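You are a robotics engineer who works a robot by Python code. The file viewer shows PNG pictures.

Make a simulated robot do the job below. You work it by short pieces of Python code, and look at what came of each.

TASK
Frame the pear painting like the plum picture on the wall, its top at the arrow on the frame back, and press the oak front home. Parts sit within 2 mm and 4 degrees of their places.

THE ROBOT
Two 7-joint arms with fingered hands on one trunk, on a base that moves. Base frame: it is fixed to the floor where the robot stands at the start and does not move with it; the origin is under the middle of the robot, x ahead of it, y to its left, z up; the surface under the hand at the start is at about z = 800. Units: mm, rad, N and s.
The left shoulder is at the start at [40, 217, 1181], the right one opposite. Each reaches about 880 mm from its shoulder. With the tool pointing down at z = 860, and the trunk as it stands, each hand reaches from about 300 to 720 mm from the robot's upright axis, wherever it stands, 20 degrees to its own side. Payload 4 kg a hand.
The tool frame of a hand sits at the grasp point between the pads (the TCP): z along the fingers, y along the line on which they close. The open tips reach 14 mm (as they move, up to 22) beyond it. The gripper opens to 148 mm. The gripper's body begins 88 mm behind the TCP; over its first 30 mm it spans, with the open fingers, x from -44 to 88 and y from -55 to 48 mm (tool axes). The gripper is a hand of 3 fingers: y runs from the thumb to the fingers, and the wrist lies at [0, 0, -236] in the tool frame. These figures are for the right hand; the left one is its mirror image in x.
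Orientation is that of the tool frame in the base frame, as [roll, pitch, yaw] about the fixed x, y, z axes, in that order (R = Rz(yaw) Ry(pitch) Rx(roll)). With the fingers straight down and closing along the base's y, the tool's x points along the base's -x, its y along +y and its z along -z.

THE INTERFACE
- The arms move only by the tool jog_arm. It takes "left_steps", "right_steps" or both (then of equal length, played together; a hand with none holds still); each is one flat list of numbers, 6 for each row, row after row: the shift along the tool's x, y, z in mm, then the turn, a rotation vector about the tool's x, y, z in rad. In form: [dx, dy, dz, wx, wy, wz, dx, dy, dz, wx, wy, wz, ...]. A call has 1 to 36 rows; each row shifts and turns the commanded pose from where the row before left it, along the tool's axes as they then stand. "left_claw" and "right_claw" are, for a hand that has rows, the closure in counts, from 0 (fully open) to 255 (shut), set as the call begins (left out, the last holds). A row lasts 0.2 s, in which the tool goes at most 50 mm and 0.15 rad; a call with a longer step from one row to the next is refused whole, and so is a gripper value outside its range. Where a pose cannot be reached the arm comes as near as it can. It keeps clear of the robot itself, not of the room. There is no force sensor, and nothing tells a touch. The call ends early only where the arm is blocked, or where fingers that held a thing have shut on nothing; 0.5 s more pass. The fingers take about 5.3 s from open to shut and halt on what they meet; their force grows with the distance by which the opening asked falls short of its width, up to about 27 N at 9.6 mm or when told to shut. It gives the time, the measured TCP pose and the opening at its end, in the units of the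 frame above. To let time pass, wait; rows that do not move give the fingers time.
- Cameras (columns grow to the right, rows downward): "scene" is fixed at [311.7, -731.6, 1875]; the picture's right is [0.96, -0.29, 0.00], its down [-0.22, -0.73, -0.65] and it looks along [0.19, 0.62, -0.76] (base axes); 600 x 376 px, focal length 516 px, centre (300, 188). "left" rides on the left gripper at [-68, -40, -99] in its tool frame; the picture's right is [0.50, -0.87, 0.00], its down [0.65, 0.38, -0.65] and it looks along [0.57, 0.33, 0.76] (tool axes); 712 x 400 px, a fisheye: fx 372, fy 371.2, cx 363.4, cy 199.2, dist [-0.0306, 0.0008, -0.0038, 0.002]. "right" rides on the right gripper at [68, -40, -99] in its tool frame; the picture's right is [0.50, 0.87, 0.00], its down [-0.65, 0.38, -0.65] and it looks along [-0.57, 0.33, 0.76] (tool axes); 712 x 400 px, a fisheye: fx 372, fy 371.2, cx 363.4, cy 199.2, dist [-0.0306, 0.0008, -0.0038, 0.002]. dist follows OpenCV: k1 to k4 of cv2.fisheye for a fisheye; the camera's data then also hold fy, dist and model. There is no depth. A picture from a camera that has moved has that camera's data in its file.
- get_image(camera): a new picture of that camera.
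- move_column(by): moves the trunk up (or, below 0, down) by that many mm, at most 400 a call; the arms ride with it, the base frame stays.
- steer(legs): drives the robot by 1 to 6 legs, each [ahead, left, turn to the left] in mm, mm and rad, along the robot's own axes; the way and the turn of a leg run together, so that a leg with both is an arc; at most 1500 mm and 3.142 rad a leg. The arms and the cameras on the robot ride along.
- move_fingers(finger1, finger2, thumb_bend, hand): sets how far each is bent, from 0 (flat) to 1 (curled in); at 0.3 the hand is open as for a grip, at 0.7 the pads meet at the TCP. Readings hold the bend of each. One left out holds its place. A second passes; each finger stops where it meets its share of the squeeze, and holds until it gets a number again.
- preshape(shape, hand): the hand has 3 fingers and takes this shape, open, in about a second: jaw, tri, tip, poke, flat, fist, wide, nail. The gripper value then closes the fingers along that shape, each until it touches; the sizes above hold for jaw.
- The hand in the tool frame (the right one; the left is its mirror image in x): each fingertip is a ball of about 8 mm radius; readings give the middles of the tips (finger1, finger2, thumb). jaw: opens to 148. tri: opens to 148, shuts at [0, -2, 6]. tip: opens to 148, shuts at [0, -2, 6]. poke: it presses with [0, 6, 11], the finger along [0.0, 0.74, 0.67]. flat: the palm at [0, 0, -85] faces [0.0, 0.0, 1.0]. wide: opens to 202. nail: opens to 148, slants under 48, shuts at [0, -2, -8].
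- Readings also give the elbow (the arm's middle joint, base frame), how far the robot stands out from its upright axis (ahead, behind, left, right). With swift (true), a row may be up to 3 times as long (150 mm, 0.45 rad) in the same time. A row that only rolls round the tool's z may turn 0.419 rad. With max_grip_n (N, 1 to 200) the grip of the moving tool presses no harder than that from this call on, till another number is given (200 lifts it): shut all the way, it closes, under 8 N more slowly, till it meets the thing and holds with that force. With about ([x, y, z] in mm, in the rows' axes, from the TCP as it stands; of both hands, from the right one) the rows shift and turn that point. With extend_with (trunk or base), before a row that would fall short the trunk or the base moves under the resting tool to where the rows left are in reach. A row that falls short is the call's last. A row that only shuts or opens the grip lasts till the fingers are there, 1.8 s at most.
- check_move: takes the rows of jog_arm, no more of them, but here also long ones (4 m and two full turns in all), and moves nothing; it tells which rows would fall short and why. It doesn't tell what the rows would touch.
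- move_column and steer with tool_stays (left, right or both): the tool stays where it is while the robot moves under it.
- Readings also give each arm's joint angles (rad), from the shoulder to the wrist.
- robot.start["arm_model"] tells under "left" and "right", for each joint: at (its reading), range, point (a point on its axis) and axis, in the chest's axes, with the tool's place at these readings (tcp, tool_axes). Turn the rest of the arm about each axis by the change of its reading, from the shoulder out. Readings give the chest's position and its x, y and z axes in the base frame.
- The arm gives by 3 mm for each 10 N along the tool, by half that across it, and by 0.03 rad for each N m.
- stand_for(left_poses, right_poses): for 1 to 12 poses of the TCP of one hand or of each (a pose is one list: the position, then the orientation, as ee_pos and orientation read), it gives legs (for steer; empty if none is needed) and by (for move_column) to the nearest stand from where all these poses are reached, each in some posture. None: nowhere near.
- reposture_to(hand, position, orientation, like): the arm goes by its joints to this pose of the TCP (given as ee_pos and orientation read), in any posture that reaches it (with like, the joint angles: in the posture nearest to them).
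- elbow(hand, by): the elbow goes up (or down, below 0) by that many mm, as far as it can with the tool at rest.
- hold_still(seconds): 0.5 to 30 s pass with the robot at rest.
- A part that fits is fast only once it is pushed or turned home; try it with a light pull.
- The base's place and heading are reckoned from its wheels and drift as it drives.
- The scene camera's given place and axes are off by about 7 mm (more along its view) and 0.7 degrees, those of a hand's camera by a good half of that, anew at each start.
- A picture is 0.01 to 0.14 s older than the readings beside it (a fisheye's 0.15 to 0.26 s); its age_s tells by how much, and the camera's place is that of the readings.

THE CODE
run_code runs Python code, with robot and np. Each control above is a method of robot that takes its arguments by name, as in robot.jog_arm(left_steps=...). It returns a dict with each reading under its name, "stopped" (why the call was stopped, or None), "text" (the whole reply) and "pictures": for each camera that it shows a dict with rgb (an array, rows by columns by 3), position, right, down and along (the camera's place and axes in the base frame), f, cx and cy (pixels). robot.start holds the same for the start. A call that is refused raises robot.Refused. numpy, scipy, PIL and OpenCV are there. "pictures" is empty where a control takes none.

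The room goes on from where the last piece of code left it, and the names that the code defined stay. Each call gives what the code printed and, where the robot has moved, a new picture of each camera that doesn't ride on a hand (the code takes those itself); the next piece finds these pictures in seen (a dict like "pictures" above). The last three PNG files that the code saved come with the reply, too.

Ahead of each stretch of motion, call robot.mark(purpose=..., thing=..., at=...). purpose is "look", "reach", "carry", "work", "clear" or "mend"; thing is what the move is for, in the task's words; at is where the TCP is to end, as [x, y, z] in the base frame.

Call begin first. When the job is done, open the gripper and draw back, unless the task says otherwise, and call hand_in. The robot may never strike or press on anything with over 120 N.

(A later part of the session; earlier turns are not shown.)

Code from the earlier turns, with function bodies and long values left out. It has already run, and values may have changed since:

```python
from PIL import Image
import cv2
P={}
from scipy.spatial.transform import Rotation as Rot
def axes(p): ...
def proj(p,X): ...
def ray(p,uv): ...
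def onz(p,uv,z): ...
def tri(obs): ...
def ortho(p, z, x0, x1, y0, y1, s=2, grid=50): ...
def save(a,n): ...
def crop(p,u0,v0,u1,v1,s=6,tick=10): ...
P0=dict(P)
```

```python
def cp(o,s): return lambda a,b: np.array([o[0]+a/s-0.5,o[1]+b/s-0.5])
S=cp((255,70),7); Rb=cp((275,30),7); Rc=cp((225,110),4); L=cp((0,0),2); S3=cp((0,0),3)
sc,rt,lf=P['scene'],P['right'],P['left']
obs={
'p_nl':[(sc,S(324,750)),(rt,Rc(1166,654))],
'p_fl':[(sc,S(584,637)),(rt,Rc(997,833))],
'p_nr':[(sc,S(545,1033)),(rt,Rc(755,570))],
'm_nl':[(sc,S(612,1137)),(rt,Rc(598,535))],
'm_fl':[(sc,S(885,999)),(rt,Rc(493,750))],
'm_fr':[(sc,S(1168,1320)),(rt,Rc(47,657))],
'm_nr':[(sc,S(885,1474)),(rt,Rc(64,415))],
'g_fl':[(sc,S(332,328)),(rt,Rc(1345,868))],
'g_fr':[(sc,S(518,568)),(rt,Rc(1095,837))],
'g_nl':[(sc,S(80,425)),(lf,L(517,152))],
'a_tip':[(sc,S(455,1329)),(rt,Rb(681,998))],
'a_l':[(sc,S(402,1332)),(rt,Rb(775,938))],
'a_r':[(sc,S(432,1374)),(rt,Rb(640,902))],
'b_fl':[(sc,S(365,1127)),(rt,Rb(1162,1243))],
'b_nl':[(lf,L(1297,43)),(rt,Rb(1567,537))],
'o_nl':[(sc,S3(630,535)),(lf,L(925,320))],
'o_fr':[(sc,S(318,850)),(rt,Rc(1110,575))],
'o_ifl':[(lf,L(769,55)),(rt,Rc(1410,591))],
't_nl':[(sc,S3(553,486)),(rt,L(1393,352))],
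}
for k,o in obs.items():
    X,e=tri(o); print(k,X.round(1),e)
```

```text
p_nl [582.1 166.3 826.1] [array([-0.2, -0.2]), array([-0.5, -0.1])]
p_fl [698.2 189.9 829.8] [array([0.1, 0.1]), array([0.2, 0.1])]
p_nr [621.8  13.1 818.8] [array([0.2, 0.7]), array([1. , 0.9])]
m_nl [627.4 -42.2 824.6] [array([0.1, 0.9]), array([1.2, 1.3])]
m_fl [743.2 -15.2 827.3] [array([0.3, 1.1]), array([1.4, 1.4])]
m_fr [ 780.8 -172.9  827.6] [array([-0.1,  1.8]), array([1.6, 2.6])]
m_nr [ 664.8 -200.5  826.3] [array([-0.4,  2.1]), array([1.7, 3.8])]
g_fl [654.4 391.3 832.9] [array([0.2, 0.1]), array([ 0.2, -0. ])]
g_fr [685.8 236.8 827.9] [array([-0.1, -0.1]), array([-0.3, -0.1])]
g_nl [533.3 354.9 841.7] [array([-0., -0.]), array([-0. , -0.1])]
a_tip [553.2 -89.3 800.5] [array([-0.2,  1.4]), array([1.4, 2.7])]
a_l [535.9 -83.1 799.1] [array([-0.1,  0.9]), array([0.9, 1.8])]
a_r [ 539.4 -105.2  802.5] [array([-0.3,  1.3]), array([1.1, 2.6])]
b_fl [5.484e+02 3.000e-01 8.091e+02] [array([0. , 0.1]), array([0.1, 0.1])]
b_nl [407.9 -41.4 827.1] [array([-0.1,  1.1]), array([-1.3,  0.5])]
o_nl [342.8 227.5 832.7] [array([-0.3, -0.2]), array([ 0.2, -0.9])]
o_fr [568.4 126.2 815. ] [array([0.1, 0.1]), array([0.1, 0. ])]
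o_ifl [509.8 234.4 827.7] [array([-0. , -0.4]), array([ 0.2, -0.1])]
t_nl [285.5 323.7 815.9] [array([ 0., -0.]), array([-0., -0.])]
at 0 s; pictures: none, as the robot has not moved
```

```python
from scipy.optimize import least_squares
def corr(p,e):
    q=dict(p); A=axes(p); U,_,Vt=np.linalg.svd(A); A=U@Vt
    q['position']=p['position']+np.asarray(e[:3])@A
    A2=Rot.from_rotvec(e[3:6]).as_matrix().T@A
    q['right'],q['down'],q['along']=A2; return q
def rect(cx,cy,yaw,a,b,z):
    c,s=np.cos(yaw),np.sin(yaw); return np.array([cx+c*a-s*b,cy+s*a+c*b,z])
class Fit:
    def __init__(s): s.n=[];s.x0=[];s.sg=[]
    def add(s,n,v,sg): s.n.append(n);s.x0.append(v);s.sg.append(sg)
    def solve(s,f,loss='soft_l1'):
        x0=np.array(s.x0,float);sg=np.array(s.sg,float)
        def r(y):
            d=dict(zip(s.n,x0+y*sg)); return np.concatenate([np.ravel(f(d)),y])
        o=least_squares(r,np.zeros(len(x0)),loss=loss,f_scale=2.0)
        C=np.linalg.inv(o.jac.T@o.jac); s.sd=dict(zip(s.n,np.sqrt(np.diag(C))*sg)); s.d=dict(zip(s.n,x0+o.x*sg)); s.res=o.fun[:-len(x0)]; return s.d
    def show(s):
        print('; '.join(f"{k}={s.d[k]:.4f}±{s.sd[k]:.4f}" if abs(s.sd[k])<0.05 else f"{k}={s.d[k]:.1f}±{s.sd[k]:.1f}" for k in s.n)); print('rms',np.sqrt(np.mean(s.res**2)))
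F=Fit()
for c,(sp,sr) in {'scene':(5,0.008),'left':(2.5,0.0045),'right':(2.5,0.0045)}.items():
    for i in range(6): F.add(f'{c}{i}',0,sp if i<3 else sr)
for n,(x,y,a) in {'p':(660,101,.22),'m':(704,-108,.23),'g':(610,299,.2),'b':(493,-104,.2),'o':(455,172,.2),'t':(285,340,.19)}.items():
    F.add(n+'x',x,50);F.add(n+'y',y,50);F.add(n+'a',a,.2)
for n,v,s in [('sw',60,5),('sl',80,5),('sz',828,10),('bw',69,5),('bl',89,5),('bz',818,10),('gw',7,3),('b0',808,5),('ow',80,10),('ol',100,10),('oz',828,10),('om',27,10),('tz',800,10)]: F.add(n,v,s)
def pt(d,n,a,b,z): return rect(d[n+'x'],d[n+'y'],d[n+'a'],a,b,z)
sh=lambda n,i,j: (lambda d: pt(d,n,i*d['sw'],j*d['sl'],d['sz']))
bo=lambda i,j,z='bz': (lambda d: pt(d,'b',i*d['bw'],j*d['bl'],d[z]))
bi=lambda i,j,z='bz': (lambda d: pt(d,'b',i*(d['bw']-d['gw']),j*(d['bl']-d['gw']),d[z]))
oo=lambda i,j,z='oz': (lambda d: pt(d,'o',i*d['ol'],j*d['ow'],d[z]))
oi=lambda i,j,z='oz': (lambda d: pt(d,'o',i*(d['ol']-d['om']),j*(d['ow']-d['om']),d[z]))
OB=[('scene',S(324,750),sh('p',-1,1)),('scene',S(584,637),sh('p',1,1)),('scene',S(815,905),sh('p',1,-1)),('scene',S(545,1032),sh('p',-1,-1)),
('right',Rc(1166,656),sh('p',-1,1)),('right',Rc(997,833),sh('p',1,1)),('right',Rc(755,572),sh('p',-1,-1)),
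('scene',S(612,1137),sh('m',-1,1)),('scene',S(885,999),sh('m',1,1)),('scene',S(1168,1320),sh('m',1,-1)),('scene',S(885,1474),sh('m',-1,-1)),
('right',Rc(598,535),sh('m',-1,1)),('right',Rc(493,750),sh('m',1,1)),('right',Rc(47,657),sh('m',1,-1)),('right',Rc(64,415),sh('m',-1,-1)),
('scene',S(80,425),sh('g',-1,1)),('scene',S(332,328),sh('g',1,1)),('scene',S(520,566),sh('g',1,-1)),
('right',Rc(1345,868),sh('g',1,1)),('right',Rc(1093,840),sh('g',1,-1)),('right',Rc(1277,672),sh('g',-1,-1)),('left',L(517,153),sh('g',-1,1)),
('right',Rb(312,105),bo(-1,-1)),('right',Rb(1567,537),bo(-1,1)),('right',Rb(1162,1243),bo(1,1)),('right',Rb(78,965),bo(1,-1)),
('right',Rb(328,70),bo(-1,-1,'tz')),('right',Rb(1532,476),bo(-1,1,'tz')),
('right',Rb(1508,568),bi(-1,1)),('right',Rb(1142,1206),bi(1,1)),('right',Rb(135,942),bi(1,-1)),('right',Rb(352,180),bi(-1,-1)),
('left',L(1297,43),bo(-1,1)),('scene',S(365,1127),bo(1,1)),
('left',L(925,320),oo(-1,1)),('left',L(693,48),oo(1,1)),('left',L(769,55),oi(1,1)),('left',L(938,263),oi(-1,1)),('left',L(1101,160),oi(-1,-1)),
('scene',S3(630,535),oo(-1,1)),('right',Rc(1410,591),oi(1,1)),('right',Rc(1212,534),oi(1,-1)),('right',Rc(1092,522),oo(1,-1,'tz')),('right',Rc(1447,57),oo(-1,-1,'tz')),
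('scene',S3(553,486),lambda d:pt(d,'t',0,0,d['tz'])),('right',L(1393,352),lambda d:pt(d,'t',0,0,d['tz'])),
]
def f(d):
    C={c:corr(P0[c],[d[f'{c}{i}'] for i in range(6)]) for c in P0}
    return np.array([(proj(C[c],g(d))-uv)/0.5 for c,uv,g in OB])
D=F.solve(f);F.show()
print(np.round(F.res.reshape(-1,2)*.5,1).tolist())
C0={c:corr(P0[c],[D[f'{c}{i}'] for i in range(6)]) for c in P0}
X,e=tri([(C0['scene'],S(657,410)),(C0['right'],Rc(1018,1075))]);print('wall pic',X,e, X[0]*np.cos(.192)+X[1]*np.sin(.192))
for uv in [S(380,307),S(1258,1345),S3(553,486)]:
    X=onz(C0['scene'],uv,D['tz']);print('table',X, X[0]*np.cos(.192)+X[1]*np.sin(.192))
for z in [600,700,800,900]:
    print(z,[onz(C0['scene'],S3(*q),z).round(0) for q in [(380,460),(432,485),(478,700),(440,780),(360,815)]])
print('leg',onz(C0['scene'],S3(693,912),0),onz(C0['scene'],S3(714,905),0))
```

```text
scene0=-2.6±4.3; scene1=2.2±4.2; scene2=-0.6±4.3; scene3=-0.0020±0.0031; scene4=-0.0021±0.0033; scene5=0.0107±0.0042; left0=-0.6±2.3; left1=0.7±2.0; left2=0.1±1.9; left3=-0.0005±0.0039; left4=-0.0052±0.0046; left5=0.0004±0.0034; right0=-0.9±2.0; right1=0.1±1.9; right2=0.9±2.0; right3=0.0021±0.0028; right4=0.0004±0.0027; right5=-0.0096±0.0031; px=649.5±2.4; py=91.3±2.5; pa=0.2213±0.0058; mx=694.1±2.5; my=-113.2±2.2; ma=0.2380±0.0051; gx=604.6±2.4; gy=295.2±3.0; ga=0.1853±0.0066; bx=491.2±2.1; by=-111.2±2.0; ba=0.2151±0.0039; ox=446.5±2.1; oy=170.8±2.4; oa=0.1744±0.0045; tx=280.8±2.6; ty=336.0±3.7; ta=0.2±0.2; sw=59.4±0.4; sl=79.5±0.4; sz=832.1±2.7; bw=67.0±0.5; bl=86.9±0.5; bz=823.7±2.5; gw=7.0±0.3; b0=808.0±5.0; ow=79.4±0.5; ol=98.1±0.6; oz=823.3±2.5; om=25.7±0.4; tz=803.1±2.5
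rms 0.7235861916384019
[[0.0, -0.1], [0.1, -0.0], [-0.0, 0.1], [-0.3, 0.3], [-0.1, -0.3], [-0.1, -0.3], [0.1, 0.6], [0.3, 0.1], [0.2, 0.1], [-0.1, -0.2], [-0.2, 0.4], [0.2, -0.2], [0.1, 0.2], [-0.1, 0.1], [-0.1, 0.1], [0.3, -0.6], [0.1, 0.4], [-0.5, -0.3], [-0.1, 0.1], [0.2, -0.0], [-0.6, -0.3], [0.0, 0.2], [-0.2, 1.0], [0.7, 0.4], [-0.1, 0.3], [0.3, 0.1], [0.1, -0.5], [-0.5, -0.1], [-0.2, -0.5], [-0.1, -0.4], [0.0, -0.3], [-0.2, -0.3], [-0.4, 0.1], [0.2, -0.6], [-0.7, -0.6], [-1.1, -0.0], [1.0, -0.3], [0.5, 0.4], [0.4, 0.2], [-0.5, 0.5], [0.6, 0.2], [-0.4, -0.4], [0.5, 0.1], [-0.1, 0.7], [0.3, -0.1], [0.2, -0.1]]
wall pic [723.10857419 206.41696453 923.54050512] [array([-0.2, -0.2]), array([-0.4, -0.1])] 749.2101375807383
table [682.3090069  423.95789362 803.11616129] 750.6719898012716
table [ 808.49271736 -180.20320596  803.11616129] 759.249472069436
table [279.87719324 335.78341791 803.11616129] 338.8093643364601
600 [array([ 90., 640., 600.]), array([143., 581., 600.]), array([157., 265., 600.]), array([110., 180., 600.]), array([ 32., 163., 600.])]
700 [array([108., 532., 700.]), array([156., 478., 700.]), array([168., 187., 700.]), array([125., 109., 700.]), array([ 54.,  93., 700.])]
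800 [array([125., 424., 800.]), array([169., 375., 800.]), array([180., 108., 800.]), array([141.,  37., 800.]), array([ 76.,  23., 800.])]
900 [array([142., 316., 900.]), array([182., 272., 900.]), array([192.,  30., 900.]), array([156., -35., 900.]), array([ 97., -48., 900.])]
leg [316.98632763 299.27001962   0.        ] [346.06175784 301.0493826    0.        ]
at 0 s; pictures: none, as the robot has not moved
```

```python
def Rdown(yaw): return Rot.from_euler('z',yaw)*Rot.from_matrix(np.diag([-1.,1,-1]))
def pose(x,y,z,yaw): return [float(x),float(y),float(z)]+Rdown(yaw).as_euler('xyz').tolist()
rp=[pose(*pt(D,n,0,-9.5,z),D[n+'a']) for n,z in [('p',824),('m',824),('b',812),('p',900)]]
lp=[pose(*pt(D,n,0,-9.5,z),D[n+'a']) for n,z in [('g',824),('b',812)]]+[pose(*pt(D,'o',6,0,822),D['oa']+np.pi/2)]
r=robot.stand_for(left_poses=lp,right_poses=rp);print(r['text'])
r=robot.get_image(camera='right');print(r.keys());print(r['text'])
```

```text
legs: [[150.0, 0.0, 0.0], [0.0, 0.0, 0.262]]
by: -200.0
dict_keys(['stopped', 'text', 'taken', 'pictures'])
taken
at 0 s; pictures: scene
```

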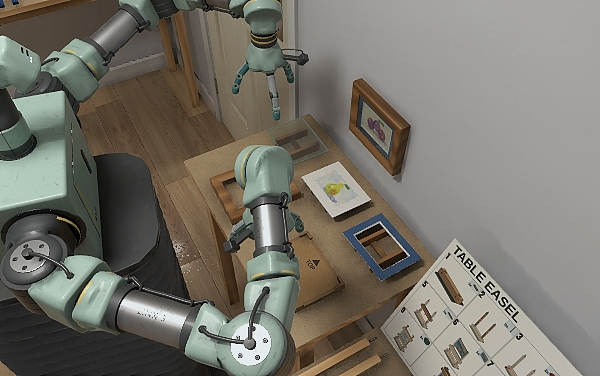

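```python
last=robot.start
def cur(h): return np.array(last[h+'_ee_pos'],float),Rot.from_euler('xyz',last[h+'_orientation'])
def torows(p0,R0,poses):
    out=[]
    for p,R in poses:
        out+=list(R0.inv().apply(np.asarray(p)-p0))+list((R0.inv()*R).as_rotvec()); p0,R0=np.asarray(p),R
    return [float(v) for v in out]
def test(fwd,left,th,dz):
    Rb_=Rot.from_euler('z',th); o=Rb_.apply([fwd,left,dz])
    for h,ps in [('right',rp),('left',lp)]:
        for i,q in enumerate(ps):
            p=Rb_.inv().apply(np.array(q[:3])-o); R=Rb_.inv()*Rot.from_euler('xyz',q[3:])
            r=robot.check_move(**{h+'_steps':torows(*cur(h),[(p+[0,0,60],R),(p,R)])})
            print(fwd,left,th,dz,h,i,p.round(0),r['text'][:300].replace('\n',' | '))
test(55,0,.19,0)
test(80,0,.19,0)
test(60,0,.19,-80)
```

```text
55 0 0.19 0 right 0 [600. -42. 824.] every row is in reach | right fingertips at the last pose, as now bent (base frame): [[528.0, -5.0, 818.0], [670.0, 0.0, 819.0], [603.0, -126.0, 819.0]]
55 0 0.19 0 right 1 [ 606. -252.  824.] every row is in reach | right fingertips at the last pose, as now bent (base frame): [[533.0, -215.0, 819.0], [674.0, -209.0, 819.0], [609.0, -335.0, 819.0]]
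55 0 0.19 0 right 2 [ 407. -211.  812.] every row is in reach | right fingertips at the last pose, as now bent (base frame): [[334.0, -173.0, 806.0], [476.0, -170.0, 806.0], [408.0, -295.0, 807.0]]
55 0 0.19 0 right 3 [600. -42. 900.] every row is in reach | right fingertips at the last pose, as now bent (base frame): [[528.0, -5.0, 894.0], [670.0, 0.0, 895.0], [603.0, -126.0, 895.0]]
55 0 0.19 0 left 0 [594. 166. 824.] every row is in reach | left fingertips at the last pose, as now bent (base frame): [[664.0, 207.0, 820.0], [522.0, 208.0, 820.0], [593.0, 84.0, 820.0]]
55 0 0.19 0 left 1 [ 407. -211.  812.] left hand would fall short: row 1, 2 (row 1: the arm would meet the other arm; short by 122.0 mm and 0.0 rad; the last pose is in reach with the trunk moved by 50.0 mm; with extend_with the robot looks for a place from which the rows are in reach) | left fingertips at the last pose, as now bent (base 
55 0 0.19 0 left 2 [422.  83. 822.] every row is in reach | left fingertips at the last pose, as now bent (base frame): [[380.0, 155.0, 818.0], [378.0, 13.0, 818.0], [502.0, 82.0, 818.0]]
80 0 0.19 0 right 0 [575. -42. 824.] every row is in reach | right fingertips at the last pose, as now bent (base frame): [[503.0, -5.0, 818.0], [645.0, 0.0, 819.0], [578.0, -126.0, 819.0]]
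80 0 0.19 0 right 1 [ 581. -252.  824.] every row is in reach | right fingertips at the last pose, as now bent (base frame): [[508.0, -215.0, 819.0], [649.0, -209.0, 819.0], [584.0, -335.0, 819.0]]
80 0 0.19 0 right 2 [ 382. -211.  812.] every row is in reach | right fingertips at the last pose, as now bent (base frame): [[309.0, -173.0, 806.0], [451.0, -170.0, 806.0], [383.0, -295.0, 807.0]]
80 0 0.19 0 right 3 [575. -42. 900.] every row is in reach | right fingertips at the last pose, as now bent (base frame): [[503.0, -5.0, 894.0], [645.0, 0.0, 895.0], [578.0, -126.0, 895.0]]
80 0 0.19 0 left 0 [569. 166. 824.] every row is in reach | left fingertips at the last pose, as now bent (base frame): [[639.0, 207.0, 820.0], [497.0, 208.0, 820.0], [568.0, 84.0, 820.0]]
80 0 0.19 0 left 1 [ 382. -211.  812.] left hand would fall short: row 1, 2 (row 1: the arm would meet the other arm; short by 138.0 mm and 0.0 rad; the last pose is in reach with the trunk moved by 100.0 mm; with extend_with the robot looks for a place from which the rows are in reach) | left fingertips at the last pose, as now bent (base
80 0 0.19 0 left 2 [397.  83. 822.] every row is in reach | left fingertips at the last pose, as now bent (base frame): [[355.0, 155.0, 818.0], [353.0, 13.0, 818.0], [477.0, 82.0, 818.0]]
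60 0 0.19 -80 right 0 [595. -42. 904.] every row is in reach | right fingertips at the last pose, as now bent (base frame): [[523.0, -5.0, 898.0], [665.0, 0.0, 899.0], [598.0, -126.0, 899.0]]
60 0 0.19 -80 right 1 [ 601. -252.  904.] every row is in reach | right fingertips at the last pose, as now bent (base frame): [[527.0, -215.0, 899.0], [669.0, -209.0, 899.0], [604.0, -335.0, 899.0]]
60 0 0.19 -80 right 2 [ 402. -211.  892.] every row is in reach | right fingertips at the last pose, as now bent (base frame): [[329.0, -173.0, 886.0], [471.0, -170.0, 886.0], [403.0, -294.0, 887.0]]
60 0 0.19 -80 right 3 [595. -42. 980.] every row is in reach | right fingertips at the last pose, as now bent (base frame): [[523.0, -5.0, 974.0], [665.0, 0.0, 975.0], [598.0, -125.0, 975.0]]
60 0 0.19 -80 left 0 [589. 166. 904.] every row is in reach | left fingertips at the last pose, as now bent (base frame): [[659.0, 207.0, 900.0], [517.0, 207.0, 900.0], [588.0, 84.0, 900.0]]
60 0 0.19 -80 left 1 [ 402. -211.  892.] left hand would fall short: row 1, 2 (row 1: the arm would meet the other arm; short by 117.0 mm and 0.0 rad; the last pose is in reach with the trunk moved by 100.0 mm; with extend_with the robot looks for a place from which the rows are in reach) | left fingertips at the last pose, as now bent (base
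60 0 0.19 -80 left 2 [417.  83. 902.] every row is in reach | left fingertips at the last pose, as now bent (base frame): [[375.0, 155.0, 898.0], [373.0, 13.0, 898.0], [497.0, 82.0, 898.0]]
at 0 s; pictures: scene
```

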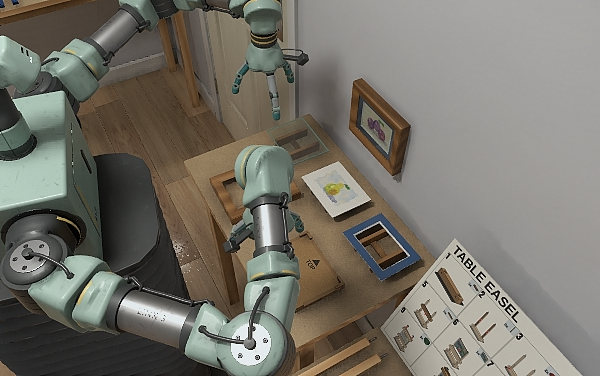

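```python
for fwd,left,th in [(55,0,.19),(70,0,.19),(70,-30,.19),(70,-60,.19)]:
    Rb_=Rot.from_euler('z',th); o=Rb_.apply([fwd,left,0])
    q=lp[1]
    p=Rb_.inv().apply(np.array(q[:3])-o); R=Rb_.inv()*Rot.from_euler('xyz',q[3:])
    pr=(np.array([350,-470,1000.]),Rdown(0))
    Ls=[cur('left'),(np.array([590,166,870.]),R),(p+[0,0,60],R),(p,R),(p+[0,-20,-10],R),(p+[0,-50,-10],R),(p+[0,-90,-10],R)]
    r=robot.check_move(left_steps=torows(*cur('left'),Ls),right_steps=torows(*cur('right'),[pr]*len(Ls)))
    print(fwd,left,p.round(0),r['text'][:400].replace('\n',' | '))
    q=rp[0]
    p=Rb_.inv().apply(np.array(q[:3])-o); R=Rb_.inv()*Rot.from_euler('xyz',q[3:])
    r=robot.check_move(right_steps=torows(*cur('right'),[(p+[0,0,60],R),(p,R),(p+[15,0,0],R),(p+[30,0,0],R),(p+[45,0,0],R)]))
    print('   R',r['text'][:250].replace('\n',' | '))
```

```text
55 0 [ 407. -211.  812.] left hand would fall short: row 5, 6, 7 (row 5: joint 2 at its end (1 is at the shoulder); short by 3.0 mm and 0.0 rad; no clear posture reaches the last pose from here; it does with the base 0.0 mm ahead and -100.0 to the left; it does with the tool turned by [-0.524, -0.017, 0.0] rad about the base axes; with extend_with the robot looks for a place from which the rows are in reach) | left fingerti
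   R every row is in reach | right fingertips at the last pose, as now bent (base frame): [[573.0, -5.0, 819.0], [715.0, -1.0, 819.0], [648.0, -126.0, 819.0]]
70 0 [ 392. -211.  812.] left hand would fall short: row 6, 7 (row 6: joint 2 at its end (1 is at the shoulder); short by 32.0 mm and 0.0 rad; no clear posture reaches the last pose from here; it does with the base 0.0 mm ahead and -200.0 to the left; with extend_with the robot looks for a place from which the rows are in reach) | left fingertips at the last pose, as now bent (base frame): [[460.0, -259.0, 798.0], [318.0, -
   R every row is in reach | right fingertips at the last pose, as now bent (base frame): [[558.0, -5.0, 818.0], [700.0, -1.0, 819.0], [633.0, -126.0, 819.0]]
70 -30 [ 392. -181.  812.] left hand would fall short: row 7 (row 7: joint 2 at its end (1 is at the shoulder); short by 40.0 mm and 0.0 rad; no clear posture reaches the last pose from here; it does with the base 0.0 mm ahead and -100.0 to the left and the trunk moved by 150.0; it does with the tool turned by [-0.524, -0.017, 0.0] rad about the base axes; with extend_with the robot looks for a place from which the rows are
   R every row is in reach | right fingertips at the last pose, as now bent (base frame): [[558.0, 25.0, 818.0], [700.0, 29.0, 819.0], [633.0, -96.0, 819.0]]
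70 -60 [ 392. -151.  812.] left hand would fall short: row 7 (row 7: joint 2 at its end (1 is at the shoulder); short by 13.0 mm and 0.017 rad; no clear posture reaches the last pose from here; it does with the base 71.0 mm ahead and -71.0 to the left and the trunk moved by -150.0; it does with the tool turned by [-0.192, 0.175, 0.0] rad about the base axes; with extend_with the robot looks for a place from which the rows a
   R every row is in reach | right fingertips at the last pose, as now bent (base frame): [[558.0, 55.0, 818.0], [700.0, 59.0, 819.0], [633.0, -66.0, 819.0]]
at 0 s; pictures: scene
```

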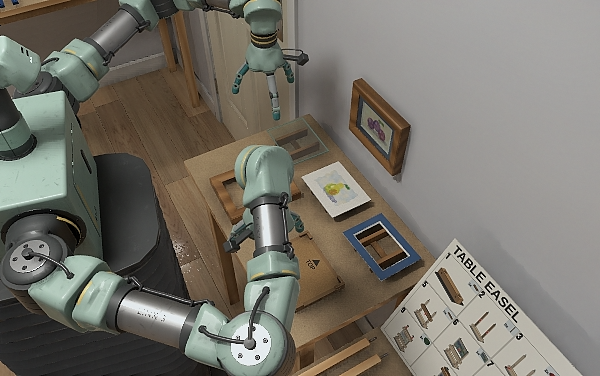

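```python
LOG=[]
def upd(r,hs=('left','right')):
    global last
    last=r; LOG.append({k:v for k,v in r.items() if k!='pictures'})
    print('t',r['time_s'],'stopped',r['stopped'],'base',r['robot x, y, heading'],'chest',r['chest position'])
    for h in hs:
        p,R=cur(h); e=(R*Rdown(0).inv()).as_euler('xyz')
        print(h,p,'rpy',e.round(4),'gap',r[h+'_finger_gap'],'bend',r[h+'_bend'],'tips',r[h+'_fingertips'],'q',r[h+'_joint angles'])
    return r
PIC={}
def snap(c,name,n=3):
    ps=[robot.get_image(camera=c)['pictures'][c] for i in range(n)]
    p=dict(ps[-1]); p['rgb']=np.mean([q['rgb'] for q in ps],0).round().astype(np.uint8); p['cam']=c
    if c!='scene': p['tcp']=cur(c); p['tips']=np.array(last[c+'_fingertips'])
    PIC[name]=p; return p
def big(p,n,s=2): save(cv2.resize(p['rgb'],None,fx=s,fy=s,interpolation=cv2.INTER_CUBIC),n)
robot.mark(purpose='reach',thing='pear painting',at=[652,82,837])
upd(robot.steer(legs=[[76,-58,0.19]]))
upd(robot.preshape(shape='wide',hand='right'),['right'])
big(snap('right','r1'),'a.png');big(snap('left','l1'),'b.png');big(snap('scene','s1'),'c.png',3)
```

```text
t 2.2 stopped None base [83.4, -47.5, 0.191] chest [87.6, -50.7, 1180.9]
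left [ 550.2  289.7 1060.8] rpy [-0.0016  0.002   0.1866] gap 147.8 bend [0.3, 0.3, 0.3] tips [[-70.7, 40.3, 5.6], [71.1, 40.5, 4.9], [-0.6, -82.7, 6.3]] q [1.854, 0.74, -1.634, 1.609, -2.066, 2.084, -1.403]
right [ 522.2 -156.2 1029.6] rpy [-0.0006  0.002   0.1866] gap 147.8 bend [0.3, 0.3, 0.3] tips [[71.2, 40.3, 6.1], [-71.4, 40.8, 5.8], [0.1, -82.0, 7.0]] q [1.609, 0.744, -1.312, 2.1, -2.217, 2.26, 2.135]
t 3.1 stopped None base [83.5, -47.5, 0.191] chest [87.9, -50.7, 1180.9]
right [ 522.1 -156.2 1029.6] rpy [-0.0006  0.002   0.1866] gap 201.4 bend [0.05, 0.05, 0.0] tips [[94.4, 55.6, -11.1], [-93.5, 55.2, -11.0], [-0.5, -109.3, -12.3]] q [1.609, 0.744, -1.312, 2.1, -2.217, 2.26, 2.135]
at 3 s; pictures: scene, a.png, b.png, c.png
```

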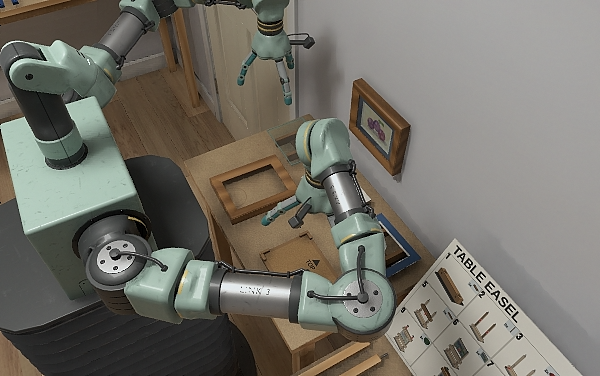

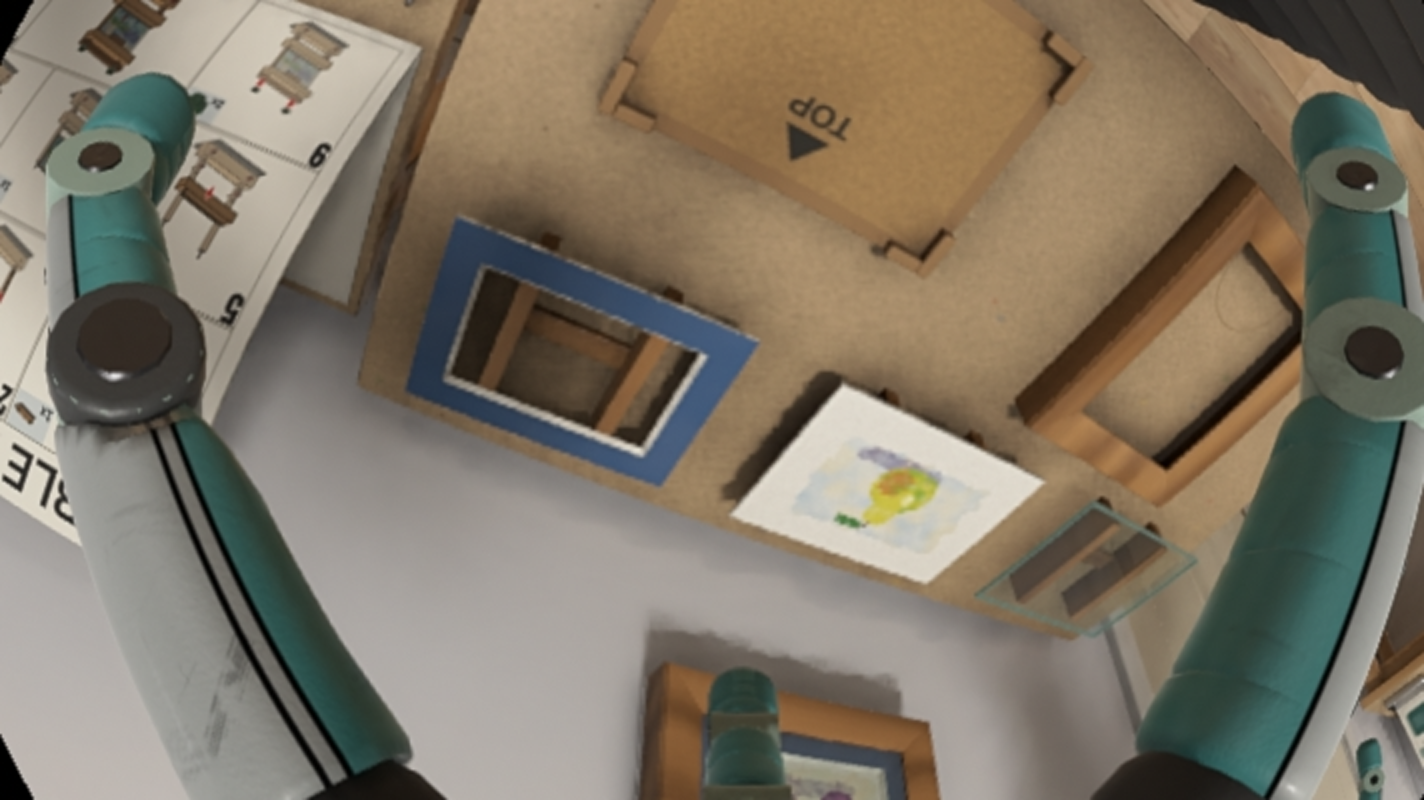

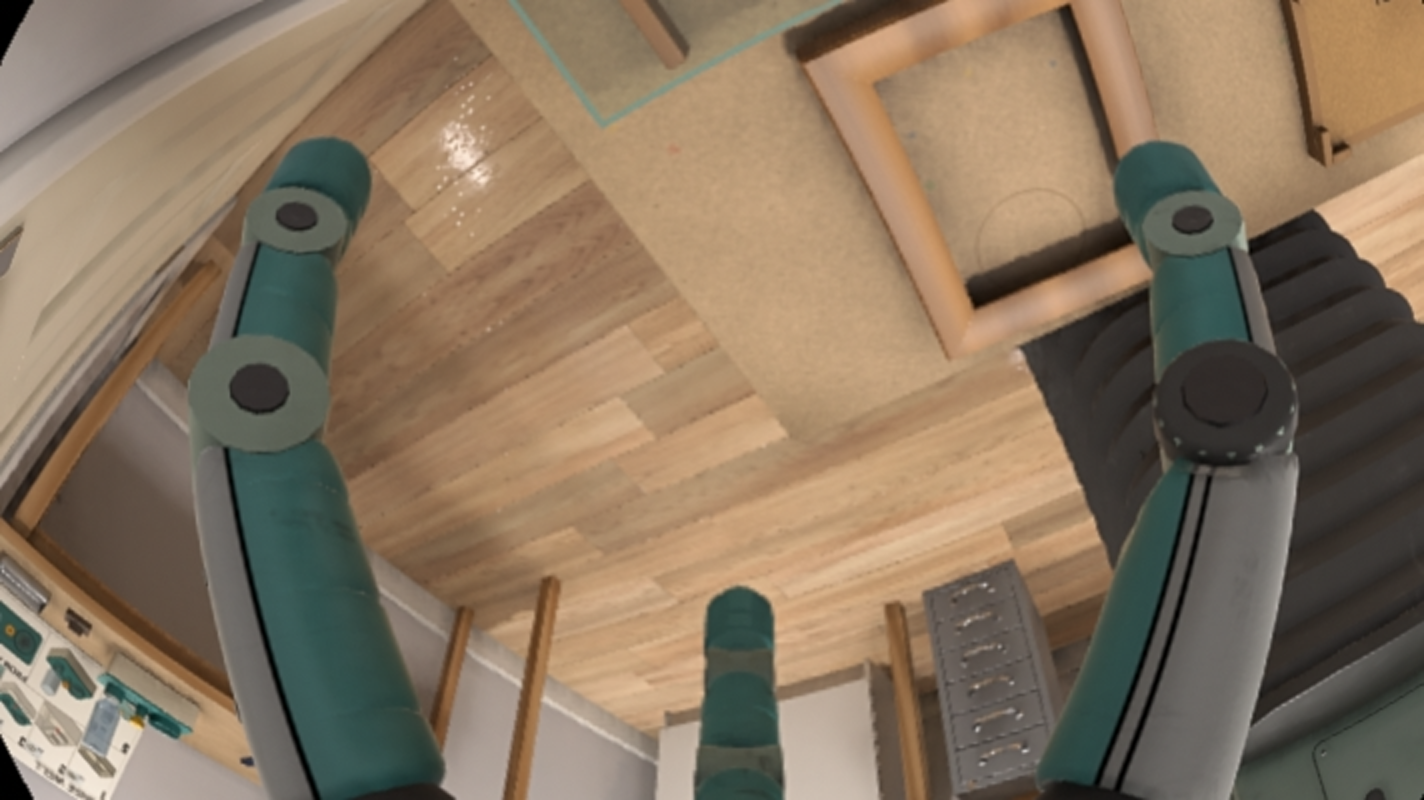

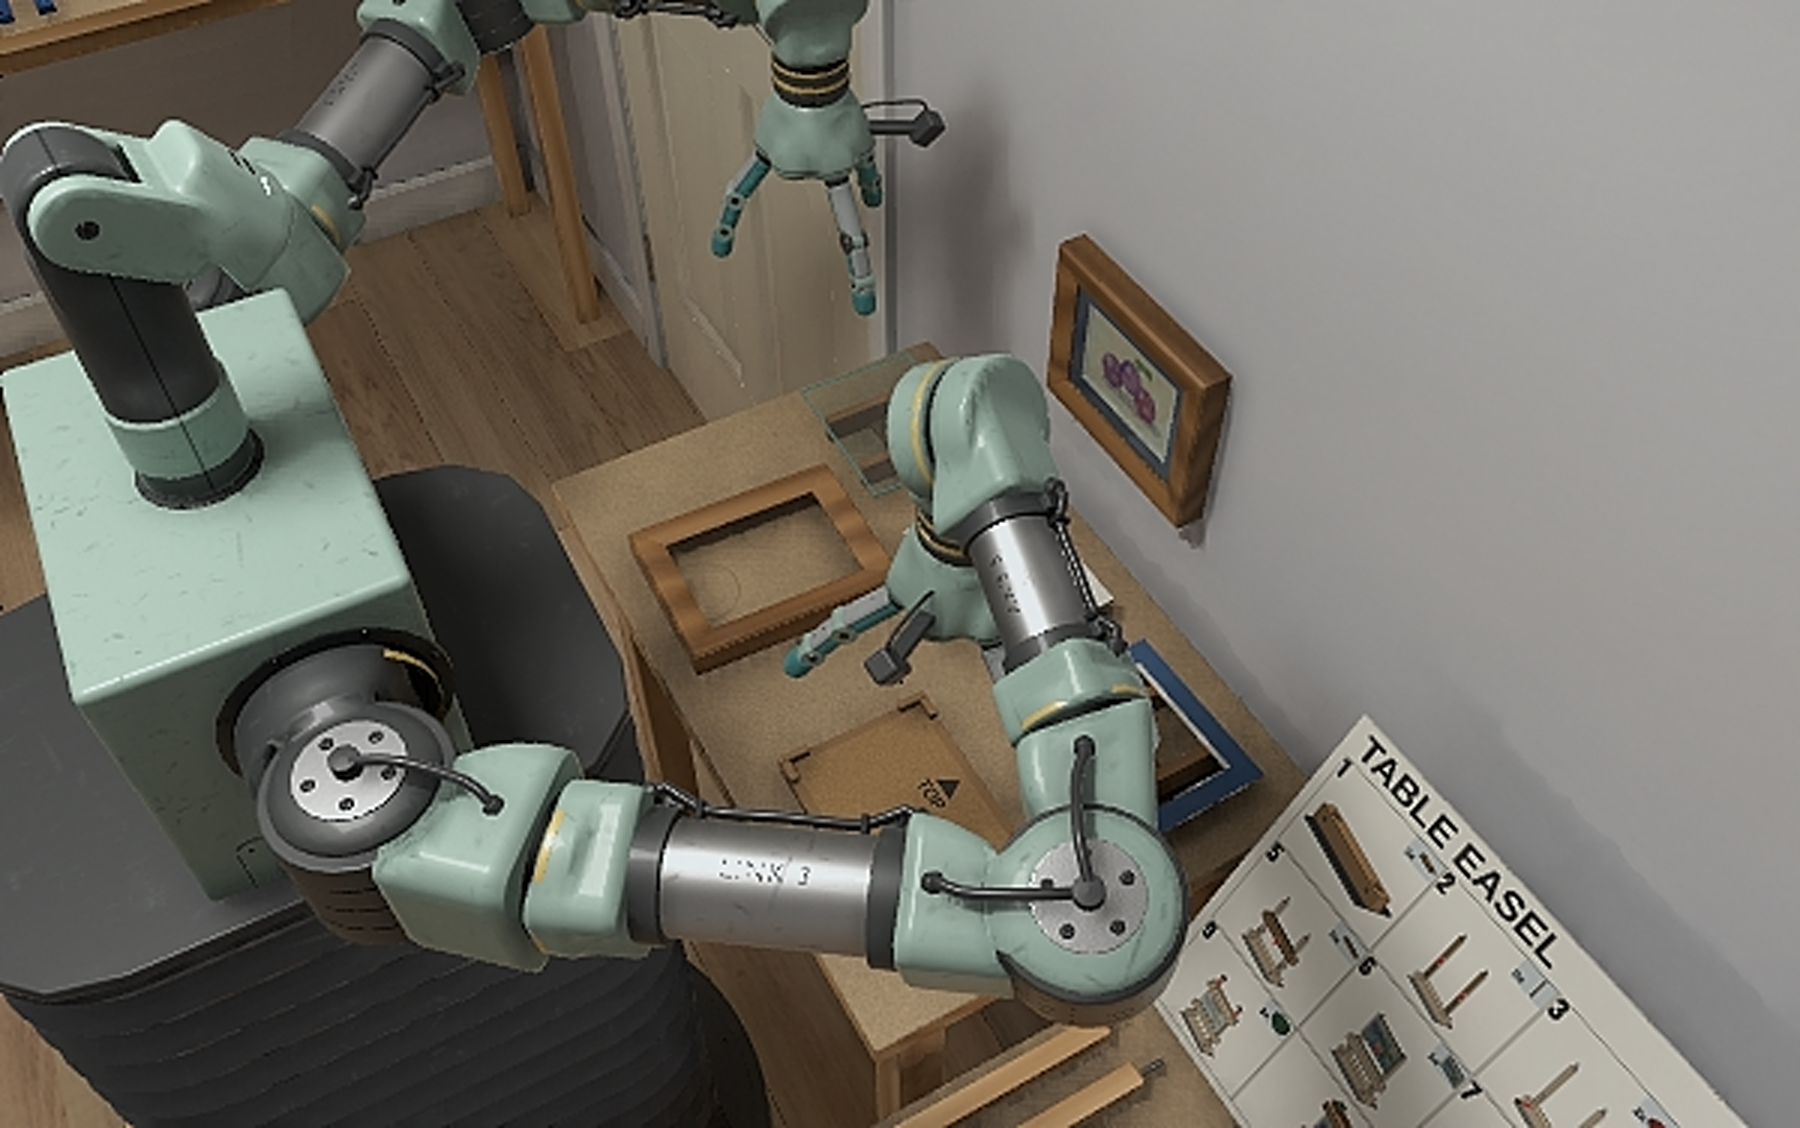

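```python
from scipy.spatial.transform import Slerp
from scipy.ndimage import uniform_filter1d
def plan(p0,R0,way,v=40,w=0.12,blend=25,n=None):
    # way: list of (p,R); rounded corners, eased speed
    ps=[np.asarray(p0,float)]+[np.asarray(p,float) for p,_ in way]; Rs=Rot.concatenate([R0]+[R for _,R in way])
    seg=[max(np.linalg.norm(ps[i+1]-ps[i]),(Rs[i].inv()*Rs[i+1]).magnitude()*v/w,1e-3) for i in range(len(way))]
    s=np.r_[0,np.cumsum(seg)]; Ltot=s[-1]
    if n is None: n=int(np.ceil(Ltot/v))+(2 if Ltot>2*v else 1 if Ltot>v else 0)
    wt=np.ones(n)
    if n>=5: wt[[0,-1]]=.3; wt[[1,-2]]=.7
    elif n>=3: wt[[0,-1]]=.5
    t=np.minimum(np.cumsum(wt)/wt.sum()*Ltot,Ltot); sl=Slerp(s,Rs); ps=np.array(ps); out=[]
    for ti in t:
        b=min(blend,ti,Ltot-ti); tt=np.linspace(ti-b,ti+b,21)
        out.append((np.array([np.interp(tt,s,ps[:,k]).mean() for k in range(3)]),sl(ti)))
    return out
CMD={}
def go(h,way,v=40,w=0.12,blend=25,claw=None,n=None,fromcmd=False,**kw):
    p0,R0=CMD[h] if fromcmd else cur(h)
    rows=torows(p0,R0,plan(p0,R0,way,v,w,blend,n))
    c=robot.check_move(**{h+'_steps':rows})
    if not c['text'].startswith('every row'): print('NOT MOVED',c['text']); return
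    a={h+'_steps':rows}
    if claw is not None: a[h+'_claw']=claw
    r=upd(robot.jog_arm(**a,**kw),[h]); CMD[h]=(np.asarray(way[-1][0],float),way[-1][1])
    p,R=cur(h); print('err',(p-way[-1][0]).round(1),(R*way[-1][1].inv()).as_rotvec().round(4)); return r
robot.mark(purpose='reach',thing='pear painting',at=[652,82,837])
go('right',[(pt(D,'p',-25,-9.5,885),Rdown(D['pa']))],claw=45)
robot_sleep=__import__('time').sleep; robot_sleep(0.3)
big(snap('right','r2'),'a.png');big(snap('scene','s2'),'c.png',3)
```

```text
t 6.6 stopped None base [83.5, -47.5, 0.191] chest [88.6, -49.2, 1180.6]
right [625.4  76.6 888.2] rpy [-0.0006  0.      0.2156] gap 162.7 bend [0.23, 0.23, 0.19] tips [[79.6, 45.1, 1.7], [-78.7, 44.5, 1.4], [-0.3, -91.5, 1.1]] q [1.41, 0.068, -1.466, 1.189, -2.391, 1.943, 2.018]
err [-1.8  0.   3.2] [-0.0006 -0.0001 -0.0057]
at 7 s; pictures: scene, a.png, c.png
```

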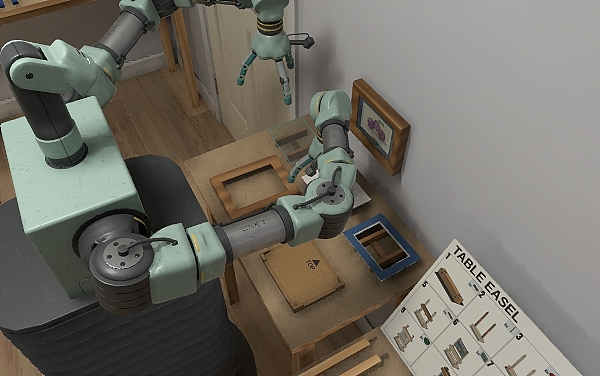

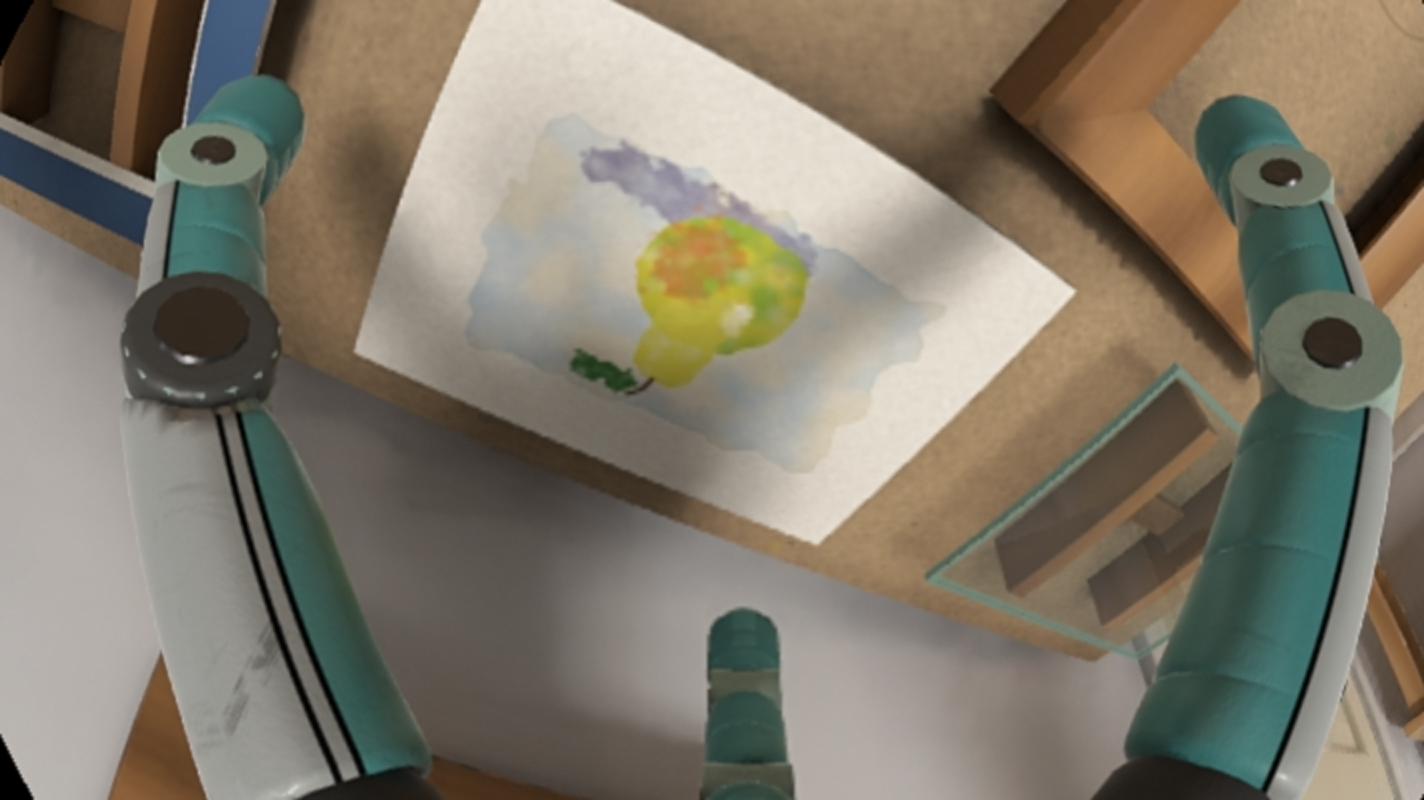

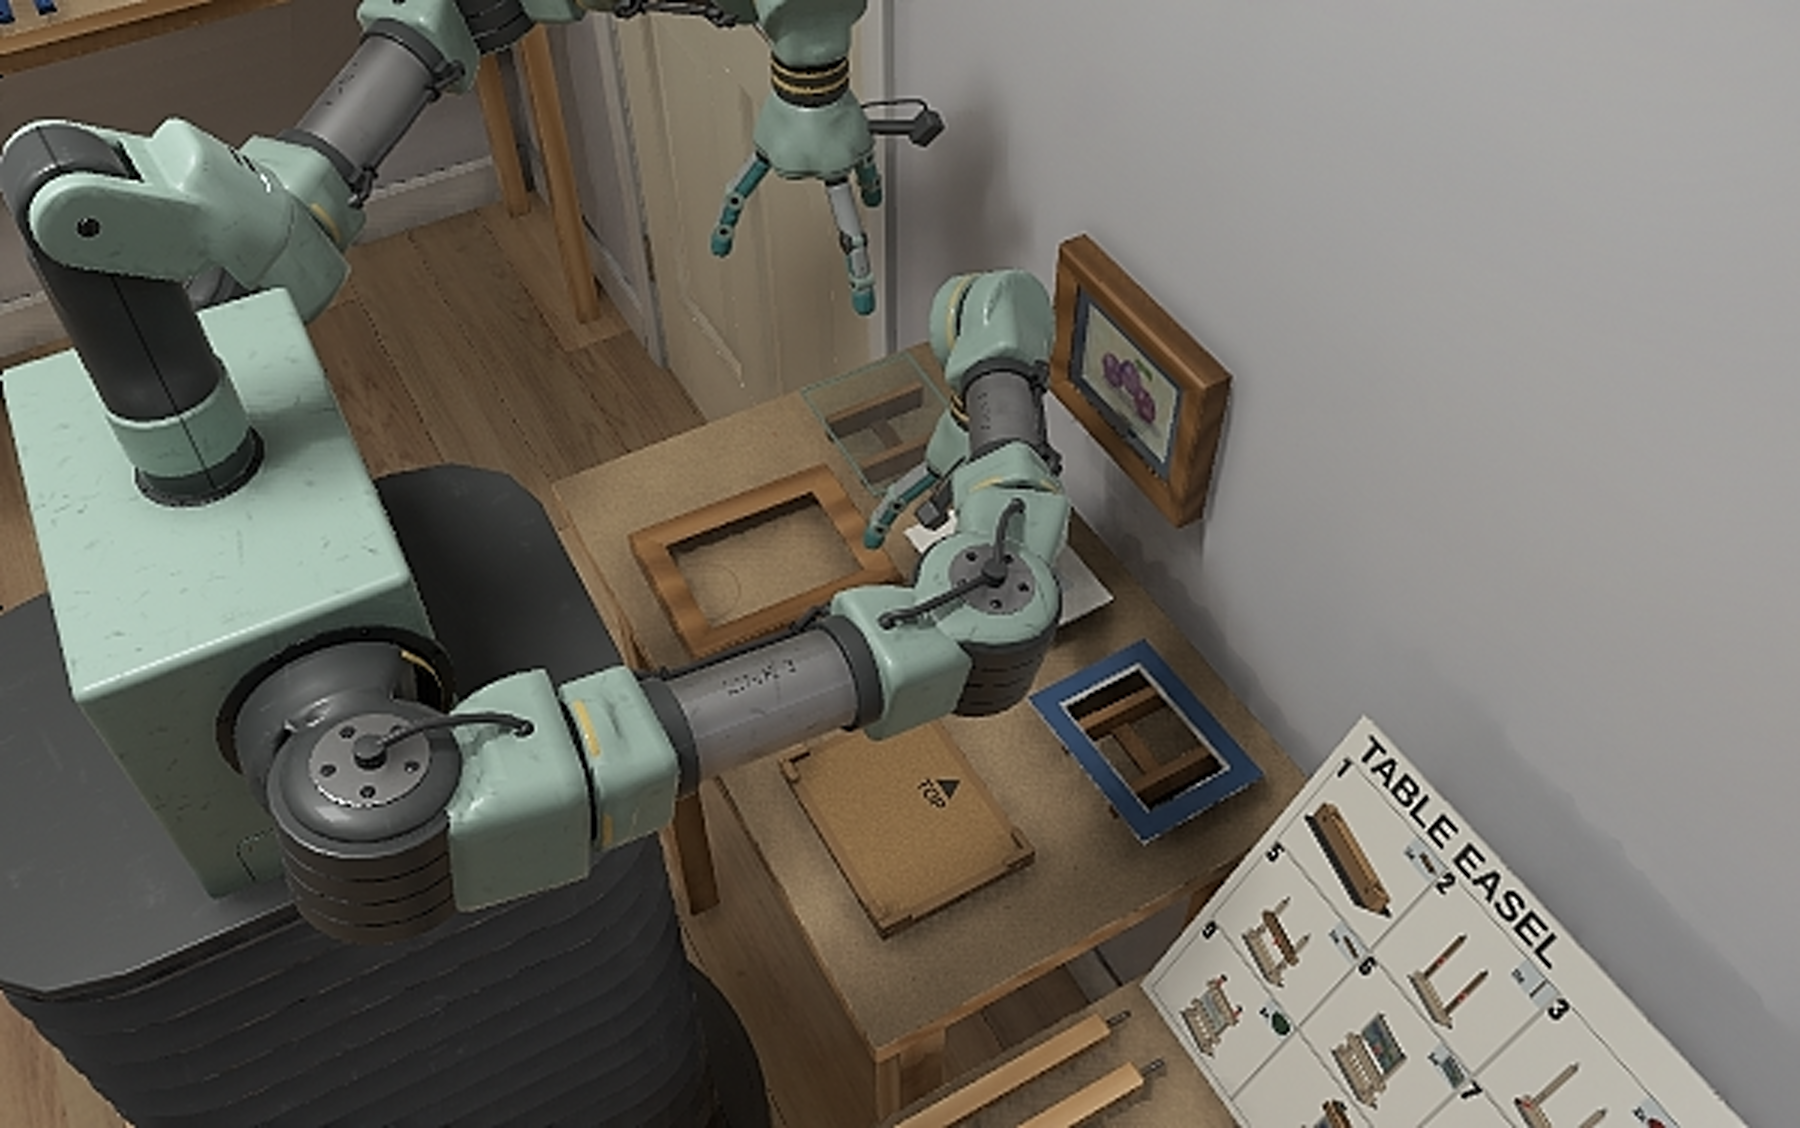

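```python
for c,n in [('right','r0'),('left','l0'),('scene','s0')]:
    p=dict(P0[c]);p['cam']=c
    if c!='scene':
        p['tcp']=(np.array(robot.start[c+'_ee_pos']),Rot.from_euler('xyz',robot.start[c+'_orientation'])); p['tips']=np.array(robot.start[c+'_fingertips'])
    PIC[n]=p
for n in ['r0','r1','r2','l0','l1']:
    p=PIC[n]; t,R=p['tcp']; print(n,R.inv().apply(p['position']-t).round(2),R.inv().apply(axes(p)).round(4).tolist())
def ballsil(q,X,r):
    d=X-q['position'];L_=np.linalg.norm(d);d/=L_; a=np.cross(d,[0.3,0.5,0.8]);a/=np.linalg.norm(a);b=np.cross(d,a);th=np.arcsin(r/L_)
    t=np.linspace(0,2*np.pi,40)[:,None]
    return proj(q,q['position']+100*(np.cos(th)*d+np.sin(th)*(np.cos(t)*a+np.sin(t)*b)))
def tipview(n,d):
    p=PIC[n];q=corr(p,[d[f"{p['cam']}{i}"] for i in range(6)]);t,R=p['tcp'];row=[]
    for k in range(3):
        X=t+R.apply(p['tips'][k]);c=proj(q,X).round().astype(int);u0,v0=c-40
        im=crop(p,u0,v0,u0+80,v0+80,s=5)
        im=np.pad(im,((0,400-im.shape[0]),(0,400-im.shape[1]),(0,0)))
        for uv in ballsil(q,X,8.3): cv2.circle(im,tuple(((uv-[u0,v0]+.5)*5).astype(int).tolist()),1,(255,255,0),-1)
        row.append(im)
    return np.hstack(row)
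save(np.vstack([tipview(n,D) for n in ['r0','r2','r1','l1']]),'a.png')
```

```text
r0 [ 67.72 -39.9  -97.83] [[0.5011, 0.8653, 0.0009], [-0.6544, 0.3797, -0.6539], [-0.5662, 0.3271, 0.7566]]
r1 [ 67.62 -39.13 -99.24] [[0.5006, 0.8658, 0.0005], [-0.6554, 0.3793, -0.6531], [-0.5657, 0.3265, 0.7573]]
r2 [ 68.21 -40.4  -96.98] [[0.5015, 0.8652, -0.0006], [-0.6551, 0.3793, -0.6534], [-0.5652, 0.3281, 0.7569]]
l0 [-67.78 -39.7  -99.38] [[0.5002, -0.8659, 0.0005], [0.6549, 0.3778, -0.6545], [0.5666, 0.3278, 0.756]]
l1 [-68.24 -38.72 -99.08] [[0.5, -0.866, 0.0014], [0.655, 0.3772, -0.6548], [0.5666, 0.3284, 0.7557]]
at 7 s; pictures: a.png
```

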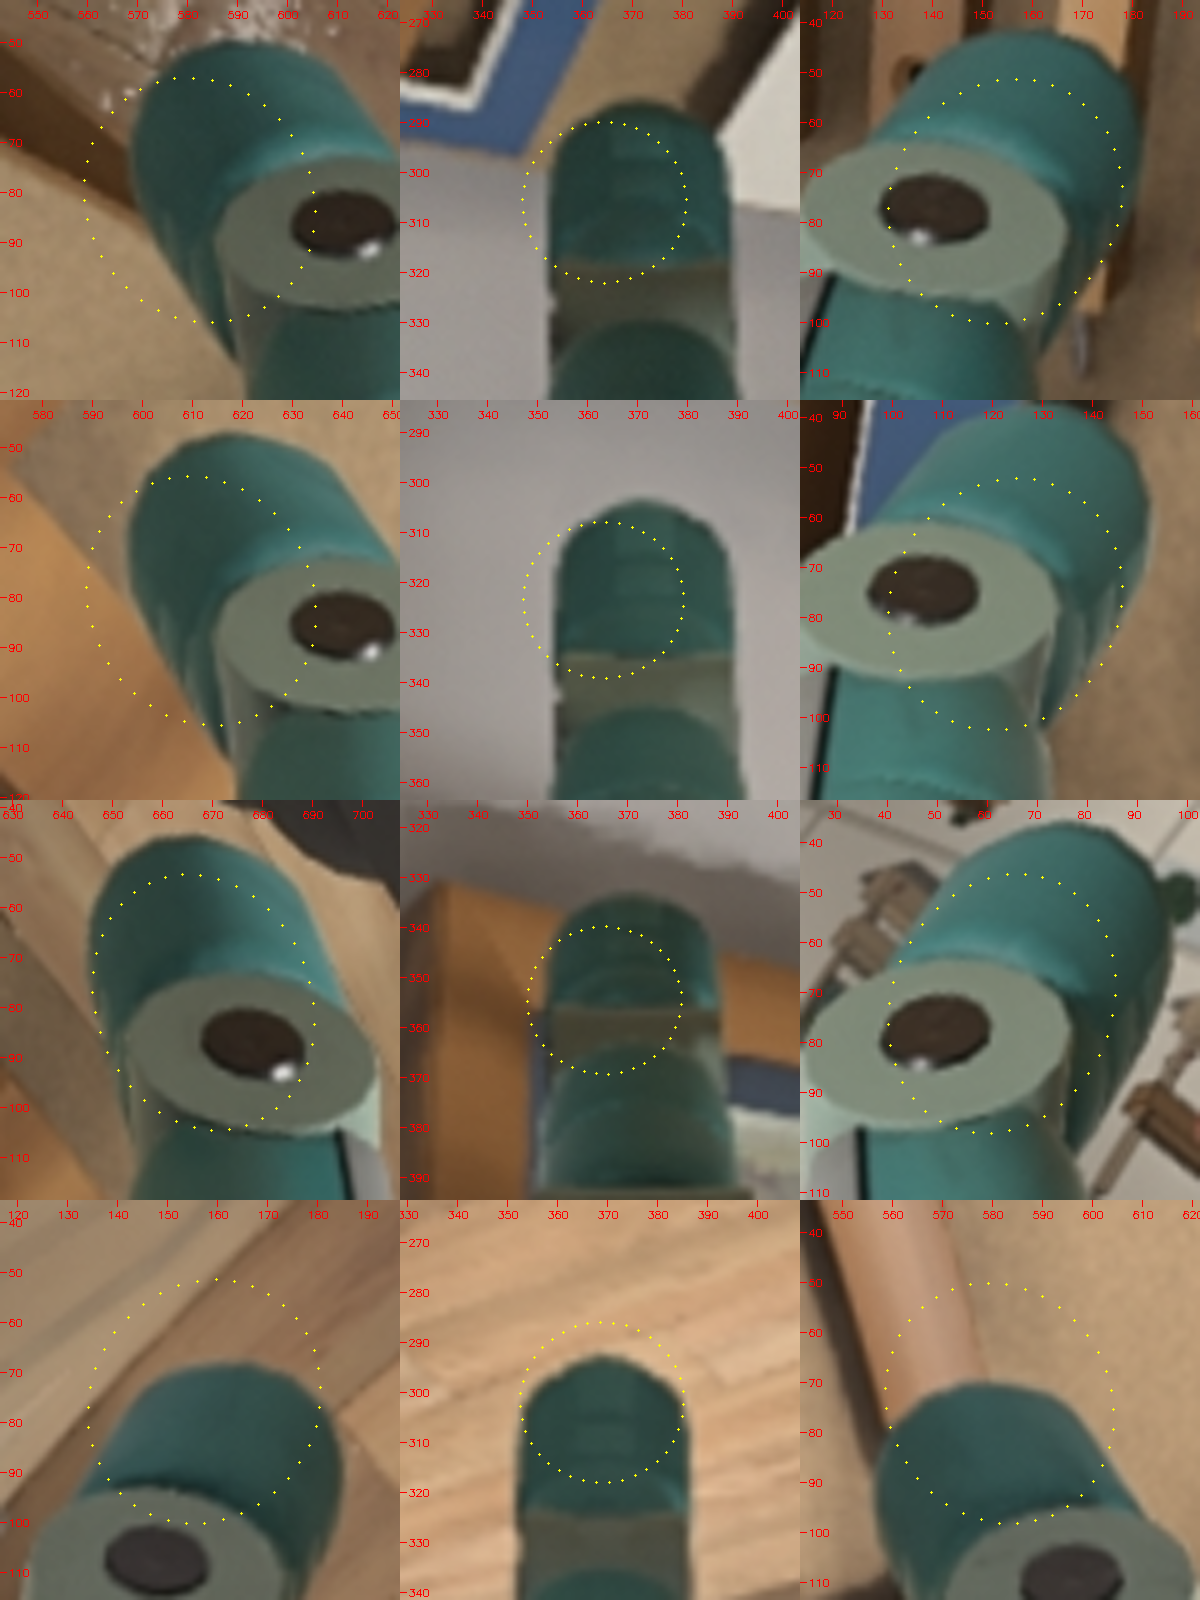

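```python
save(crop(PIC['r1'],300,10,560,260,s=6),'a.png')
save(crop(PIC['l1'],620,0,712,100,s=10),'b.png')
save(crop(PIC['s2'],250,225,355,320,s=12),'c.png')
```

```text
at 7 s; pictures: a.png, b.png, c.png
```

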